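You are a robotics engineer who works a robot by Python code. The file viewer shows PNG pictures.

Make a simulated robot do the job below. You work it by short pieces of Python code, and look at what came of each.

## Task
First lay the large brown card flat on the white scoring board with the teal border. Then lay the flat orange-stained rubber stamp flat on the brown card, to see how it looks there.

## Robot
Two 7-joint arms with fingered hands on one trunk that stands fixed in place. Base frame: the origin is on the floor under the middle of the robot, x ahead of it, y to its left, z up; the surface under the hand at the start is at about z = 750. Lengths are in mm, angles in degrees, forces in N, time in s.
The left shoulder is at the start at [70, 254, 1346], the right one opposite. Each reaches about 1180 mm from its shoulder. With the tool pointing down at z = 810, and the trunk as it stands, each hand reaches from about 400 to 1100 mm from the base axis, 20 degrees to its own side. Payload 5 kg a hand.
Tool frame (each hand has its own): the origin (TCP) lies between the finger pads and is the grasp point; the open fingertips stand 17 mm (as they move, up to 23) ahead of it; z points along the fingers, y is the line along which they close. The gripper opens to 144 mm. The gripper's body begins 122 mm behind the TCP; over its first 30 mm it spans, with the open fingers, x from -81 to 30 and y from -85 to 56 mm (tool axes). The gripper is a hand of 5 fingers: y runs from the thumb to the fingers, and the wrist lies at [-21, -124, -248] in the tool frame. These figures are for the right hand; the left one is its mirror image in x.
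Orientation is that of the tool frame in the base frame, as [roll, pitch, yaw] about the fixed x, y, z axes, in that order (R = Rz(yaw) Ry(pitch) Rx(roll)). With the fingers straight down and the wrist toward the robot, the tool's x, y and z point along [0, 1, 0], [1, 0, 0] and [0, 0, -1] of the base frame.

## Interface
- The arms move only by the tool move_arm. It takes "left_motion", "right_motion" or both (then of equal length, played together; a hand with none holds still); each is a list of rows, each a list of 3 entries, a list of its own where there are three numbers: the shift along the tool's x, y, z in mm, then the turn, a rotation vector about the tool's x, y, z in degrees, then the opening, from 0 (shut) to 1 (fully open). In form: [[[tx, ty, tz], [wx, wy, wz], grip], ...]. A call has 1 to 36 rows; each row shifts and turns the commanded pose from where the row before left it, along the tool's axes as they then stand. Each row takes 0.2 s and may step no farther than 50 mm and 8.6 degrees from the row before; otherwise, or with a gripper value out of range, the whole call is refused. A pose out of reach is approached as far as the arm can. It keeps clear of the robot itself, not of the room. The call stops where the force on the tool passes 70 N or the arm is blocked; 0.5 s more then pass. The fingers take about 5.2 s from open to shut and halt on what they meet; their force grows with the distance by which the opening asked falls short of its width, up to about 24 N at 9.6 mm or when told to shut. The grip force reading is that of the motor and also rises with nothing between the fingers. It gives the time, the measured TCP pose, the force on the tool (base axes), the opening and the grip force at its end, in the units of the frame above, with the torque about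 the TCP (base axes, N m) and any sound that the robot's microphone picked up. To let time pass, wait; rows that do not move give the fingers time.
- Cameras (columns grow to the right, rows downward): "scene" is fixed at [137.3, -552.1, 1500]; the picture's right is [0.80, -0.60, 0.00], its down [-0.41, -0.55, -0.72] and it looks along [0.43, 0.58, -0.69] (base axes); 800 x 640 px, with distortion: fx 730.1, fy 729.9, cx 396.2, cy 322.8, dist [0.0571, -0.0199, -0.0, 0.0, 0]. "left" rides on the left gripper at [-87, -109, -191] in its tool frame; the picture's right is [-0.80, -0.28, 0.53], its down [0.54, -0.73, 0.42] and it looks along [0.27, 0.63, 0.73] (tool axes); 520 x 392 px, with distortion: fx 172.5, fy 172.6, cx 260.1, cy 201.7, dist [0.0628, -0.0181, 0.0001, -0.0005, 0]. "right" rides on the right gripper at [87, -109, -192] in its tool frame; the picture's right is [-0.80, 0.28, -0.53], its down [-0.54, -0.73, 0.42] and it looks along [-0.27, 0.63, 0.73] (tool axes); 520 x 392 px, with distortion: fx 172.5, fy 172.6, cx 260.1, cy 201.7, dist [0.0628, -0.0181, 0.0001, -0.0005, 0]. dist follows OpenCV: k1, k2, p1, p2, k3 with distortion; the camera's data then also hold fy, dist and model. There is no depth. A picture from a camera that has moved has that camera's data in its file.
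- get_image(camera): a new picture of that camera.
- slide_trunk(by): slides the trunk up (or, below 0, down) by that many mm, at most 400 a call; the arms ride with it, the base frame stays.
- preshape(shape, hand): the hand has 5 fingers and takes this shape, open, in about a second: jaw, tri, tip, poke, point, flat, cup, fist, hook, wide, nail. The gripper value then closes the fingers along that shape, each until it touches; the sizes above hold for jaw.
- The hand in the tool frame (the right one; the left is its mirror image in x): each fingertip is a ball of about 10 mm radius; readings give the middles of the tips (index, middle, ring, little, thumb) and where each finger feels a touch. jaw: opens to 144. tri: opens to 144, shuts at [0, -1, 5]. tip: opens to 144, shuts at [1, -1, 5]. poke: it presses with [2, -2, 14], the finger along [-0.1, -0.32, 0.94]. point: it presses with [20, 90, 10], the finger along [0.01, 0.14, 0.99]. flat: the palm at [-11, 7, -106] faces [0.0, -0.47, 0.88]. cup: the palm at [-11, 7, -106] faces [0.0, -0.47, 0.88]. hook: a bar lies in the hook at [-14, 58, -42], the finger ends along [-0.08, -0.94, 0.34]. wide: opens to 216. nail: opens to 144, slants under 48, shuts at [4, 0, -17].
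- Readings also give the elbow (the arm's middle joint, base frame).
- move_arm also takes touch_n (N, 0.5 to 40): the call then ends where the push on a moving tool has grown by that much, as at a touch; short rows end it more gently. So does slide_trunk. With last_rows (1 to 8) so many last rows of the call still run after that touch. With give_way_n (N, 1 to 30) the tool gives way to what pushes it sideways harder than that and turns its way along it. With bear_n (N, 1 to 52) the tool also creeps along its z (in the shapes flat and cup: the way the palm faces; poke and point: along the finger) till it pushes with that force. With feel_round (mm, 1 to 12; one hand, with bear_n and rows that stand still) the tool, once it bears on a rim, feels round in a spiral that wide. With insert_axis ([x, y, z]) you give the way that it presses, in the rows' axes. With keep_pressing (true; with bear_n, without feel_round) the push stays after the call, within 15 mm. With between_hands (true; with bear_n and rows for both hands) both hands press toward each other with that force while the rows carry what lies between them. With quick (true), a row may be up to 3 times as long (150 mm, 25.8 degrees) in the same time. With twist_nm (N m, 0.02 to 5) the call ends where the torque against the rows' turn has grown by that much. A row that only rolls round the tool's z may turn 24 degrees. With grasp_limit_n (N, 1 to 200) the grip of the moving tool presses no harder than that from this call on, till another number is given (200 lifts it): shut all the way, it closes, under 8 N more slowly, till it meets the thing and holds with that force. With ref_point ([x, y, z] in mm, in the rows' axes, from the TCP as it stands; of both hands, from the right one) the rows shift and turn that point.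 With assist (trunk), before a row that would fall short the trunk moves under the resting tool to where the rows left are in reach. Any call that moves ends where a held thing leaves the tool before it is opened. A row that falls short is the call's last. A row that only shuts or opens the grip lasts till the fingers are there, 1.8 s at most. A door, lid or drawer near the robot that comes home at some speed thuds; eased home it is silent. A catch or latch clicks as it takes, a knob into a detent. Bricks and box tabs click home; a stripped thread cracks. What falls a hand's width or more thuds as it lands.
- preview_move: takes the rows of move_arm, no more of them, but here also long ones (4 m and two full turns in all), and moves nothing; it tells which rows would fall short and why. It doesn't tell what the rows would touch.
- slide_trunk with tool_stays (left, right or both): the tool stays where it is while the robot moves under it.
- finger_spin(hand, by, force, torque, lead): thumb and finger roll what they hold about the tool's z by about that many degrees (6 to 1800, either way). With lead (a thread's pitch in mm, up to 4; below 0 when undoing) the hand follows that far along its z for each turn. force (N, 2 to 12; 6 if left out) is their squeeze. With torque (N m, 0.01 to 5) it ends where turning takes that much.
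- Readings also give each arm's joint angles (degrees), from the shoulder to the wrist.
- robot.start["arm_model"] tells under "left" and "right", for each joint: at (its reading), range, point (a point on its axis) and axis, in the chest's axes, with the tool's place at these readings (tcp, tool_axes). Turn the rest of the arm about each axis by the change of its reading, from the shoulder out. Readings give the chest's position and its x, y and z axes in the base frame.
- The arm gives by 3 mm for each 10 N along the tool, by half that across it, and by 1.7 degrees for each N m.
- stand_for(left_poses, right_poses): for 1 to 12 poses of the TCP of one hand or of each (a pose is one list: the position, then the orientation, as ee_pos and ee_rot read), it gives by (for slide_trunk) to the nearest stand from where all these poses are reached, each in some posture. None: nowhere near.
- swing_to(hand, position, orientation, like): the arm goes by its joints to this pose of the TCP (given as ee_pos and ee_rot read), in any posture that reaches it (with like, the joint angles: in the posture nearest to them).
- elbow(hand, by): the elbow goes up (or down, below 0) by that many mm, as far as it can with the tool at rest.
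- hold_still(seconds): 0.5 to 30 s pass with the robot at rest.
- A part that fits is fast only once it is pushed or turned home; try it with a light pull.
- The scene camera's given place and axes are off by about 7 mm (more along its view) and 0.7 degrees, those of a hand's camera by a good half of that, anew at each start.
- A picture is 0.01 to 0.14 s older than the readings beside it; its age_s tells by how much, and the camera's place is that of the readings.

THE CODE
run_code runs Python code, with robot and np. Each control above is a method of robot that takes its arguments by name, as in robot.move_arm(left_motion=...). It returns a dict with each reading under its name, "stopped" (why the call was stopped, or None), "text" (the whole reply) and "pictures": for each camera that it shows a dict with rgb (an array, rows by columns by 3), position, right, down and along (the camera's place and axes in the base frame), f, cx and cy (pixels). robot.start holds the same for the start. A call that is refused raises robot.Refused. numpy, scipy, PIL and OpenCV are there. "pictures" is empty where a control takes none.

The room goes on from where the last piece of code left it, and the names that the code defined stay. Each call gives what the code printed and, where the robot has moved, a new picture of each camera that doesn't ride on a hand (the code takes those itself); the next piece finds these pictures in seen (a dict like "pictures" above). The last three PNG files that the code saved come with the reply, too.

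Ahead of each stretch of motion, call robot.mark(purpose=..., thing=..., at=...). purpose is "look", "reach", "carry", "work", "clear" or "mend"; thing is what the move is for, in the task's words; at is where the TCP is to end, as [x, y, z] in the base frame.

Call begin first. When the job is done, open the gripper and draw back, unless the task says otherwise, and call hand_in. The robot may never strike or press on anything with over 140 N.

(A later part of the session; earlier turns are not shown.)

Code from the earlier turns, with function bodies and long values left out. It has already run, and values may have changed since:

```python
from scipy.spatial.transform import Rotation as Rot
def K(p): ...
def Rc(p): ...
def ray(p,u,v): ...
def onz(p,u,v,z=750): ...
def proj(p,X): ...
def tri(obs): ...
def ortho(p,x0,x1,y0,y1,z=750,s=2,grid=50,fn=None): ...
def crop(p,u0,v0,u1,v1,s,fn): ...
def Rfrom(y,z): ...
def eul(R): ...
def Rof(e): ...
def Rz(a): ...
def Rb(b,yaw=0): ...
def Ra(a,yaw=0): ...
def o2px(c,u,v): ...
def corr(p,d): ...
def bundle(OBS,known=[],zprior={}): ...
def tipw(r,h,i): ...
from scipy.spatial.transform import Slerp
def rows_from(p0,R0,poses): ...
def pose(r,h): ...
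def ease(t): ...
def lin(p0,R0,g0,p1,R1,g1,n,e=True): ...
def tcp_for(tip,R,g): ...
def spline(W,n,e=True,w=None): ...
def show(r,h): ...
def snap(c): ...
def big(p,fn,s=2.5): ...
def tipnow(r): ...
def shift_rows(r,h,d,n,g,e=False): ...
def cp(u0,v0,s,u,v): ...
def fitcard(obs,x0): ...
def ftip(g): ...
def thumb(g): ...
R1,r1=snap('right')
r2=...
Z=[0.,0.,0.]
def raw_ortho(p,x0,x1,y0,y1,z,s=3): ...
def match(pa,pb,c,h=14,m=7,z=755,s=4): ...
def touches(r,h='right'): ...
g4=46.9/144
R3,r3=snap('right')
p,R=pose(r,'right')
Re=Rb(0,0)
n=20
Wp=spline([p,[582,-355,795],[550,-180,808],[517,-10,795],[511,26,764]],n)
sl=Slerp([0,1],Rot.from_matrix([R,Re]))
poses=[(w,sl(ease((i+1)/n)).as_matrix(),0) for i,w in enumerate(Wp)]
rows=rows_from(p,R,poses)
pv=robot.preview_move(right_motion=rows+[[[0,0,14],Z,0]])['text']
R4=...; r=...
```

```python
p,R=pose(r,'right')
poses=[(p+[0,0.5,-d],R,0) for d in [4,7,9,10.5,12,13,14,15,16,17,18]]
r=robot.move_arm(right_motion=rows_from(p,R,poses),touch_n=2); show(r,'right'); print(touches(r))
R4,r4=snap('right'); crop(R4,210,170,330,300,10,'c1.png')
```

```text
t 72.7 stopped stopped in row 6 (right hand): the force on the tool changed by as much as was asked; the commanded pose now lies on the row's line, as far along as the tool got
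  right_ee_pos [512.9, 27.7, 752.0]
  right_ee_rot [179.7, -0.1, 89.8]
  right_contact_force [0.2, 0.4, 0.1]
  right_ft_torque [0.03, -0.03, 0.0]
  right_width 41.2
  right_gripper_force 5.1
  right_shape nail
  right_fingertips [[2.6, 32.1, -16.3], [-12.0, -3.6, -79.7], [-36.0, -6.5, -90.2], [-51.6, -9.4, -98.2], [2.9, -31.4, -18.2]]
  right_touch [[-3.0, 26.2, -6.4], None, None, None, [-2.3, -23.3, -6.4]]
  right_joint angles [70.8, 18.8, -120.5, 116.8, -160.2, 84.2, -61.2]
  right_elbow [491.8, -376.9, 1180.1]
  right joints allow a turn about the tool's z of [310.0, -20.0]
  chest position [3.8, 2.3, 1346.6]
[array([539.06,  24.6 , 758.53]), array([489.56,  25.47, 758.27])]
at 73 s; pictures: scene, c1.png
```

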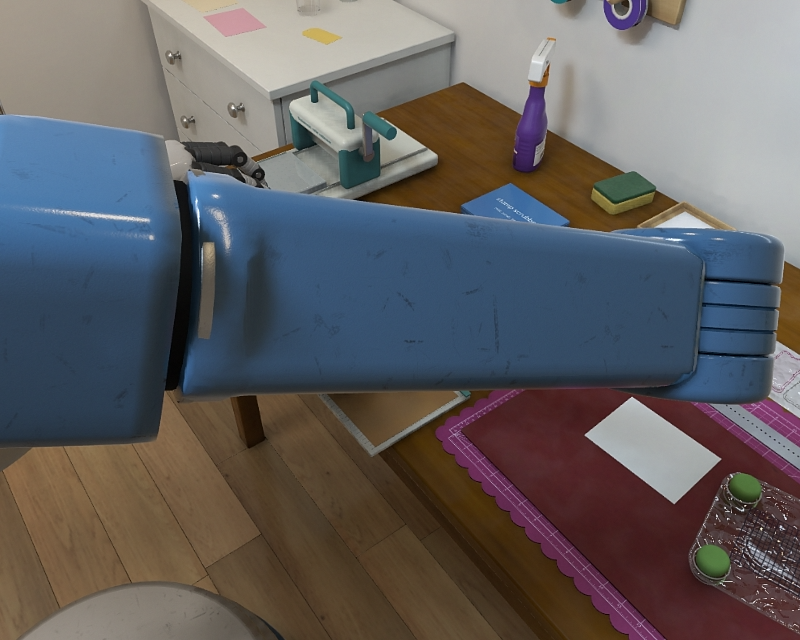

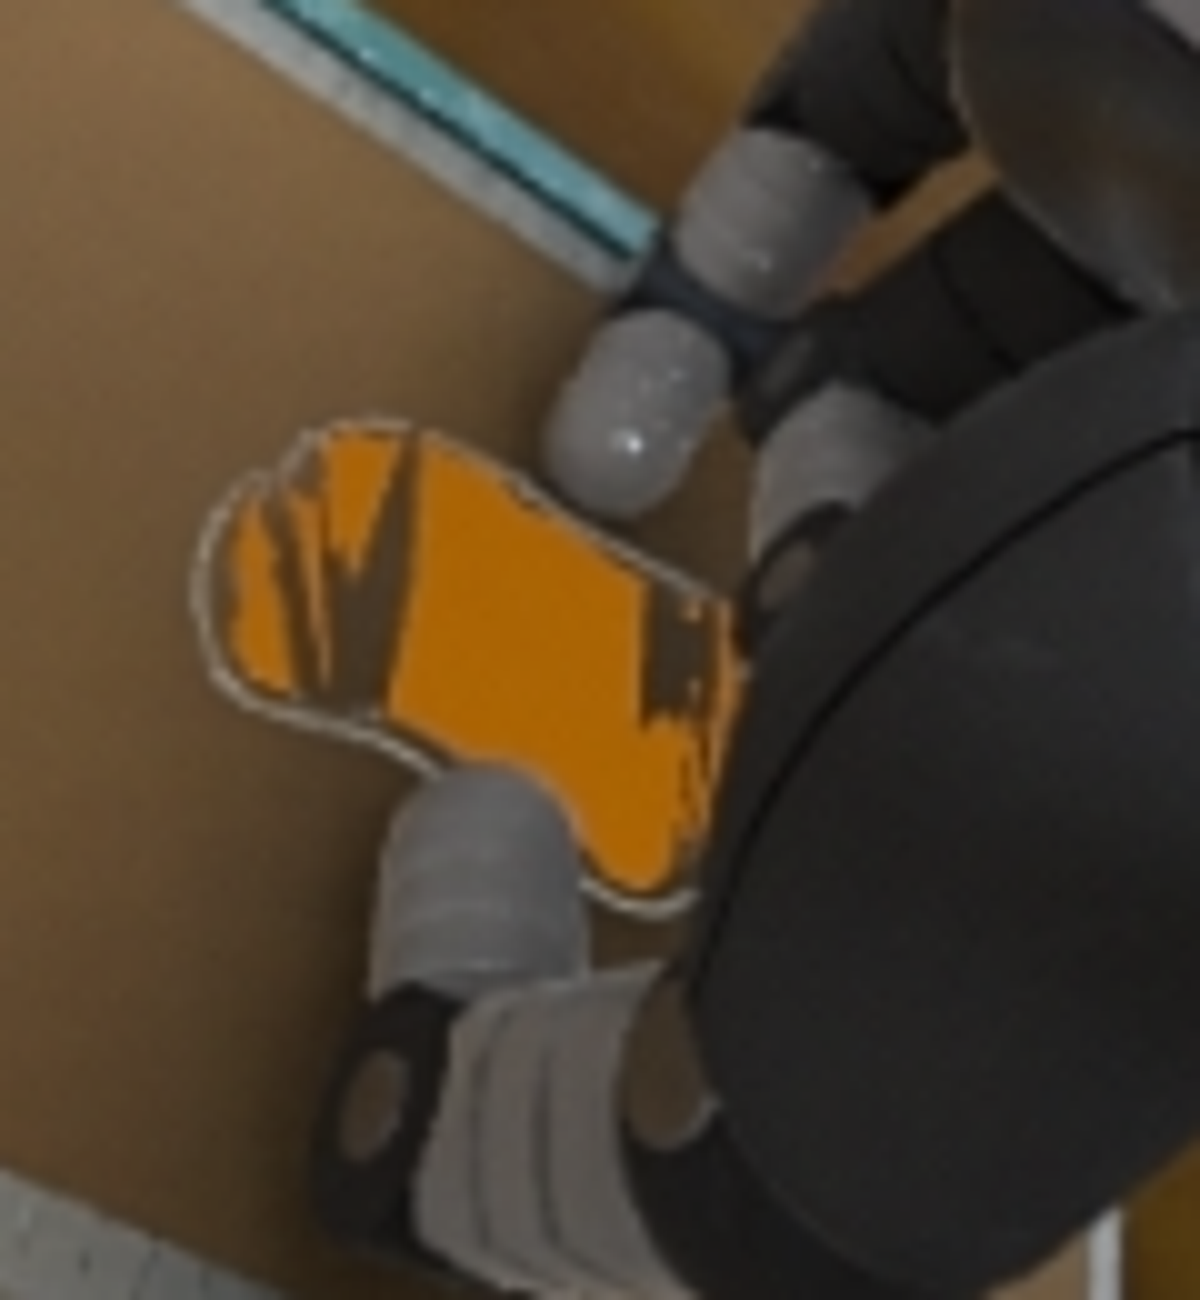

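```python
robot.mark(purpose='clear',thing='flat orange-stained rubber stamp',at=[560,-260,930])
g5=48/144
r=robot.move_arm(right_motion=[[Z,Z,45/144],[[0,0,-1.0],Z,g5],[Z,Z,g5]]); show(r,'right'); print(touches(r))
R4,r4=snap('right'); crop(R4,210,170,330,300,10,'c1.png')
```

```text
t 74.2 stopped None
  right_ee_pos [511.0, 26.8, 753.0]
  right_ee_rot [179.7, -0.1, 89.8]
  right_contact_force [0.4, 0.0, 0.1]
  right_ft_torque [0.01, -0.02, 0.02]
  right_width 45.2
  right_gripper_force 0.1
  right_shape nail
  right_fingertips [[1.5, 35.1, -16.1], [-11.9, -4.8, -67.1], [-34.9, -11.4, -79.5], [-51.4, -12.5, -89.0], [2.5, -35.3, -17.8]]
  right_joint angles [70.8, 18.9, -120.5, 117.0, -160.1, 84.3, -61.2]
  right_elbow [493.7, -379.3, 1180.8]
  right joints allow a turn about the tool's z of [310.0, -20.0]
  chest position [3.8, 2.3, 1346.6]
[]
at 74 s; pictures: scene, c1.png
```

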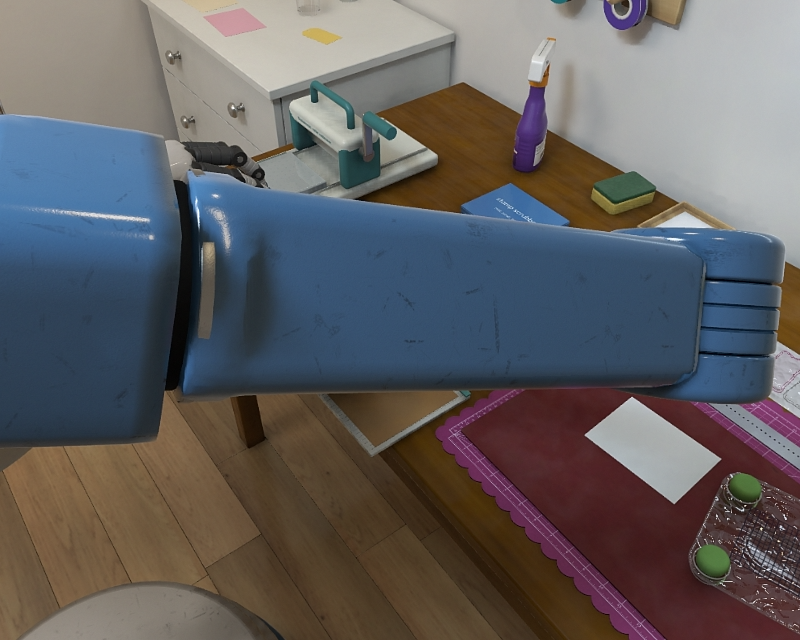

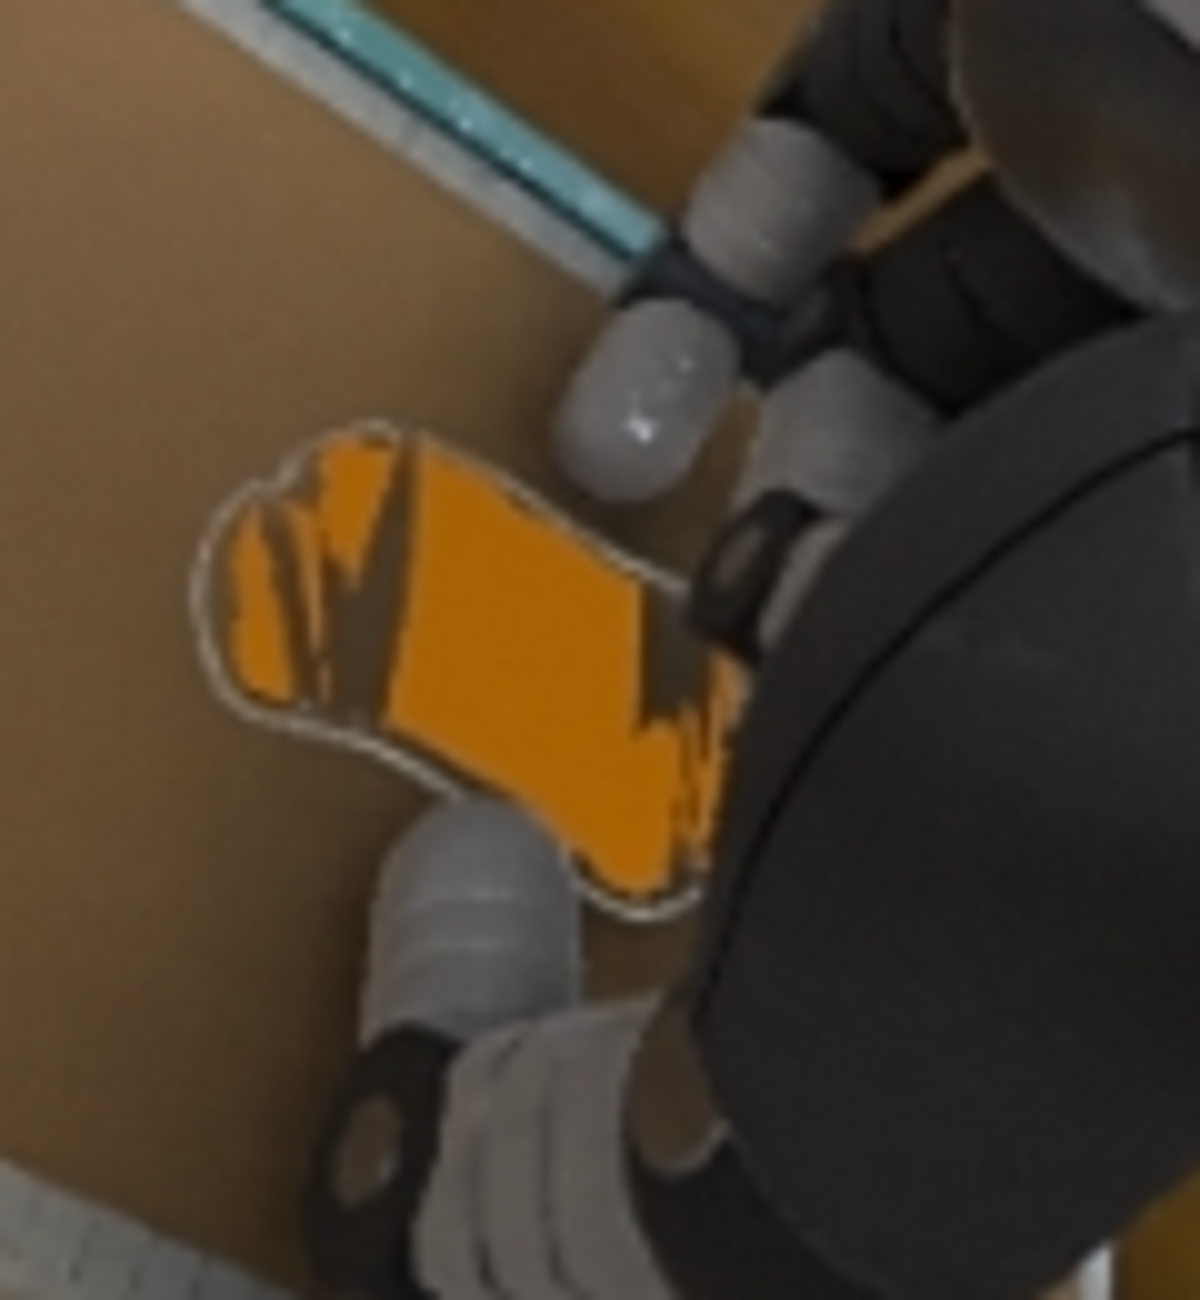

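```python
print('lamp',tri([(r1,1195/2.5,452/2.5),(r2,1295/2.5,181/2.5)]))
p,R=pose(r,'right')
poses=[(p+[0,0,d],R,g5) for d in [4,12,24,40]]
n=16
Wp=spline([p+[0,0,40],p+[5,-25,90],[540,-140,905],[560,-260,930]],n)
poses+=[(w,R,g5+(1-g5)*(i+1)/n) for i,w in enumerate(Wp)]
rows=rows_from(p,R,poses); rows[-1][2]=1.0
pv=robot.preview_move(right_motion=rows)['text'];print(pv)
if pv.startswith('every'):
    r=robot.move_arm(right_motion=rows); print(r['text'])
    R4,r4=snap('right'); big(r4,'right.png'); S5,s5=snap('scene'); ortho(s5,360,620,-130,180,z=755.5,s=5,grid=10,fn='o1.png'); L6,l6=snap('left'); big(l6,'left.png')
```

```text
lamp (array([1016.24, -761.65, 1168.27]), [35.9, 35.9])
every row is in reach
right fingertips at the last pose, as now bent (base frame): [[596.0, -258.0, 947.0], [556.0, -272.0, 998.0], [550.0, -295.0, 1011.0], [549.0, -311.0, 1020.0], [526.0, -258.0, 949.0]]
clock: 79.3
left_ee_pos: [452.1, 310.0, 867.8]
left_ee_rot: [142.8, 0.0, 83.3]
left_contact_force: [0.0, 0.2, -0.6]
left_ft_torque: [-0.03, 0.0, 0.01]
left_width: 127.7
left_gripper_force: 0.0
left_shape: jaw
left_fingertips: [[-9.2, 72.2, 6.1], [16.1, 74.2, 5.0], [39.6, 73.2, 1.2], [61.4, 74.1, -22.7], [-0.6, -75.4, 4.6]]
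left_joint angles: [-47.9, 44.8, -3.6, 137.5, 130.9, 27.2, -99.3]
left_elbow: [-154.2, 580.7, 1095.7]
right_ee_pos: [560.9, -260.1, 931.6]
right_ee_rot: [179.7, -0.1, 89.7]
right_contact_force: [-0.5, 0.1, -0.1]
right_ft_torque: [-0.01, 0.0, 0.01]
right_width: 130.6
right_gripper_force: 0.2
right_shape: nail
right_fingertips: [[0.4, 81.0, 4.2], [-11.9, -4.8, -67.1], [-34.4, -10.1, -79.1], [-51.7, -10.6, -87.6], [-0.5, -83.0, 3.2]]
right_joint angles: [94.9, 63.7, -123.2, 136.6, -150.8, 65.0, -87.4]
right_elbow: [304.4, -659.1, 1348.3]
right joints allow a turn about the tool's z of: [300.0, -50.0]
trunk travel left (down, up): [-444.0, 496.0]
chest position: [3.4, -0.1, 1344.9]
chest axes: [[1.0, -0.0001, -0.0025], [0.0001, 1.0, 0.0001], [0.0025, -0.0001, 1.0]]
at 81 s; pictures: scene, right.png, o1.png, left.png
```

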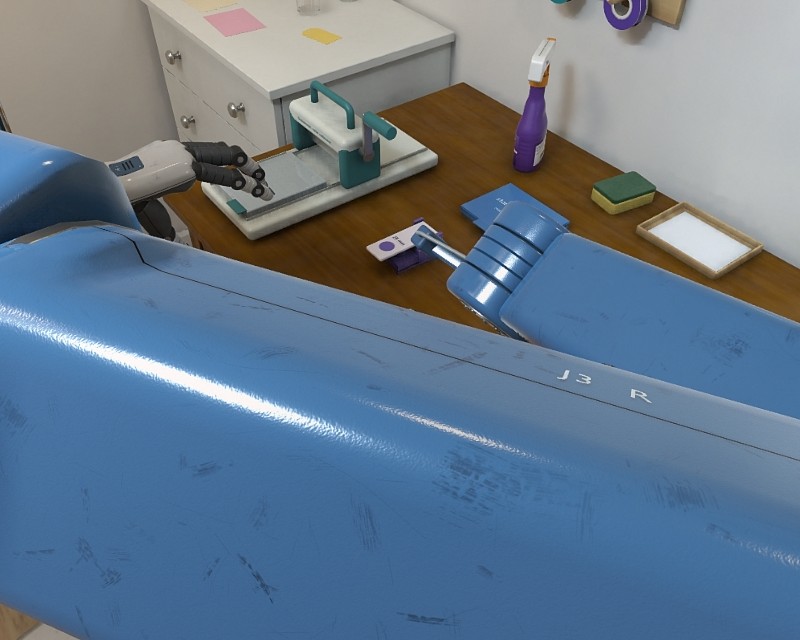

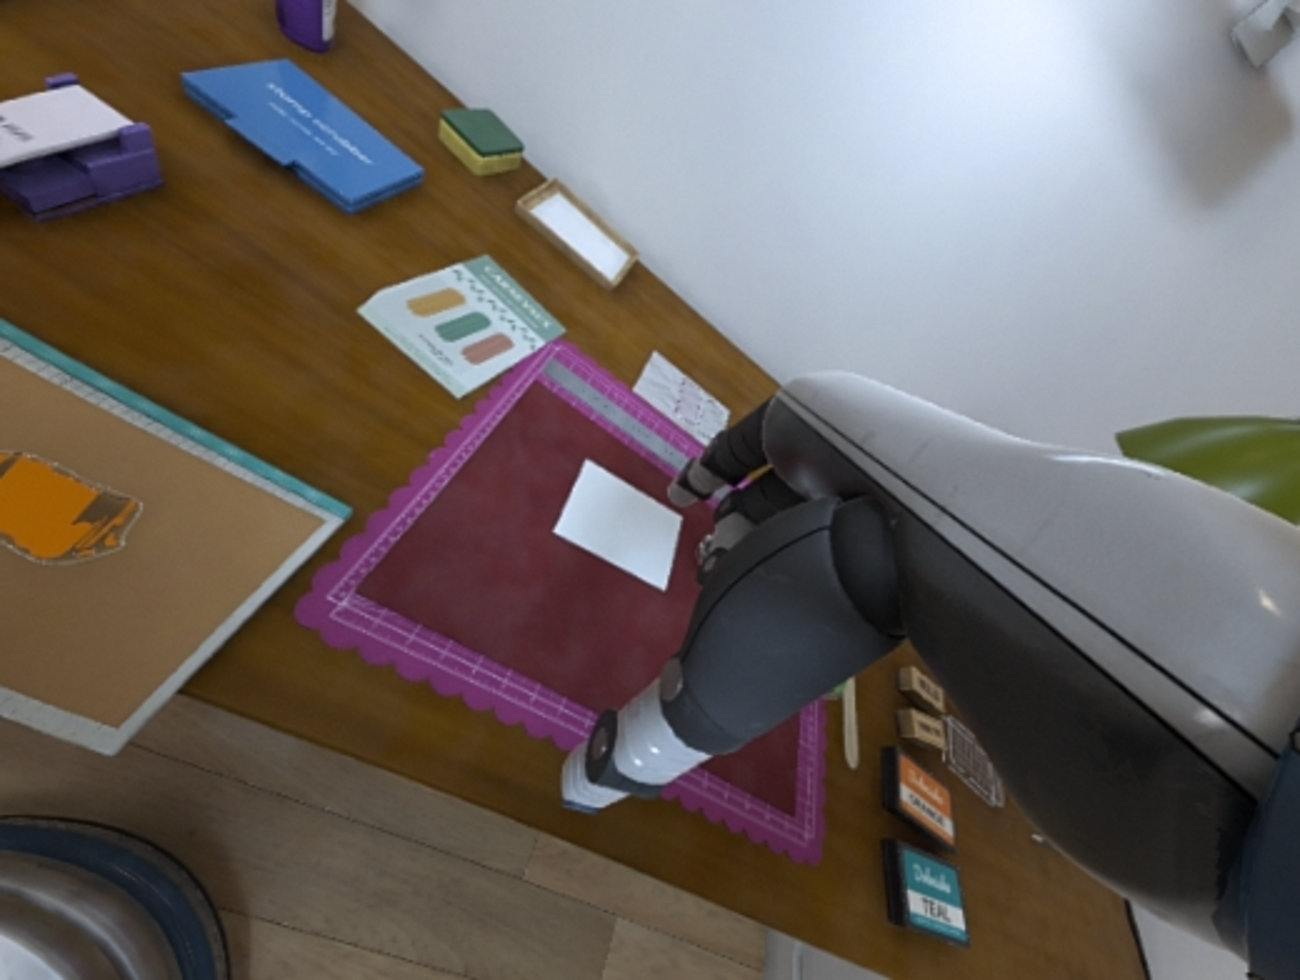

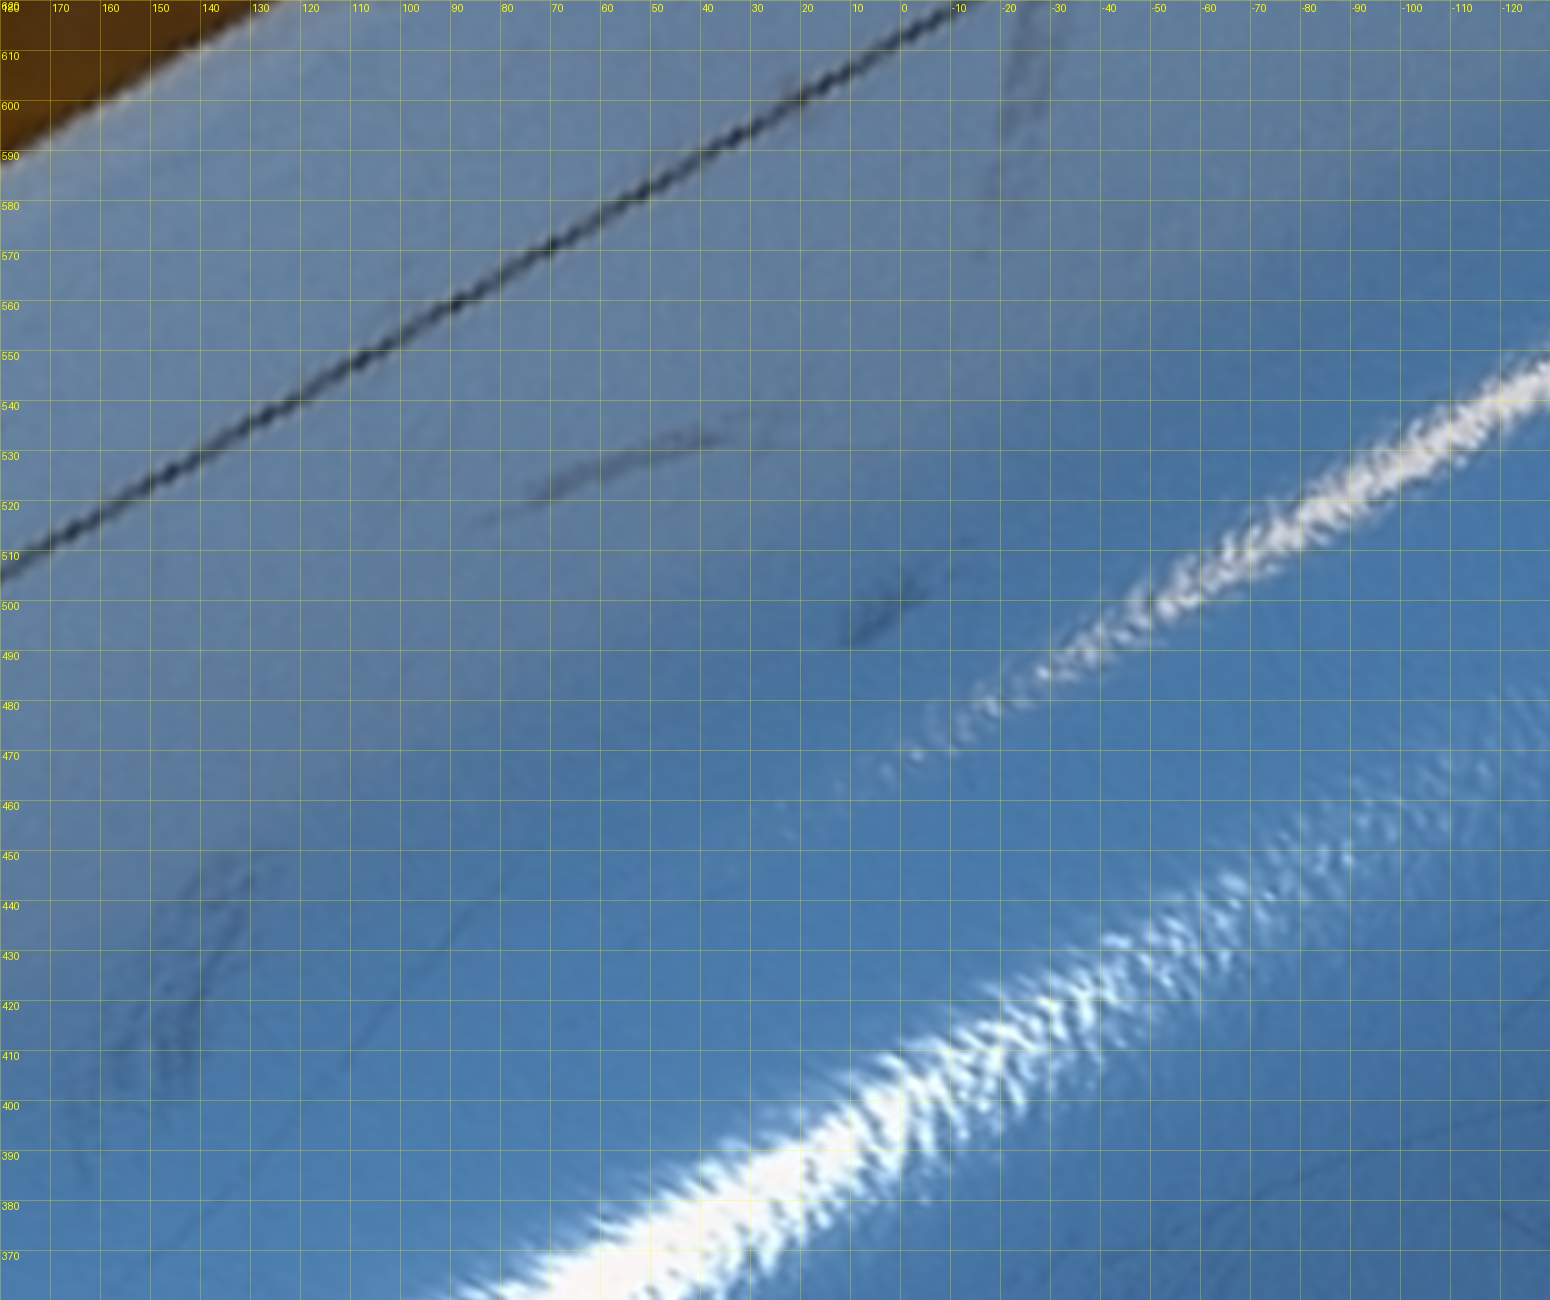

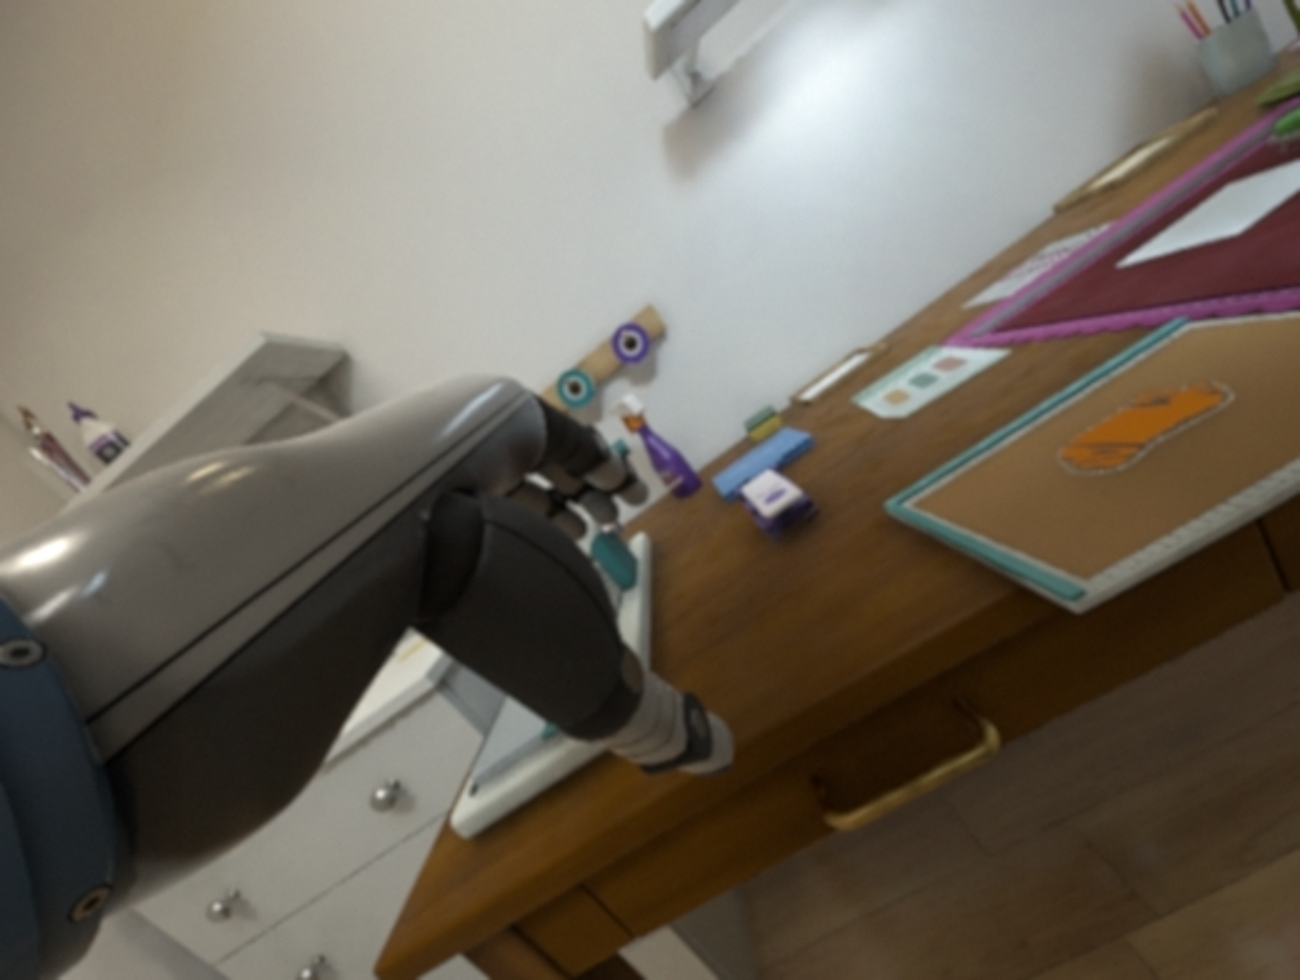

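Request:
hand_in()

```text
Handed in.
```

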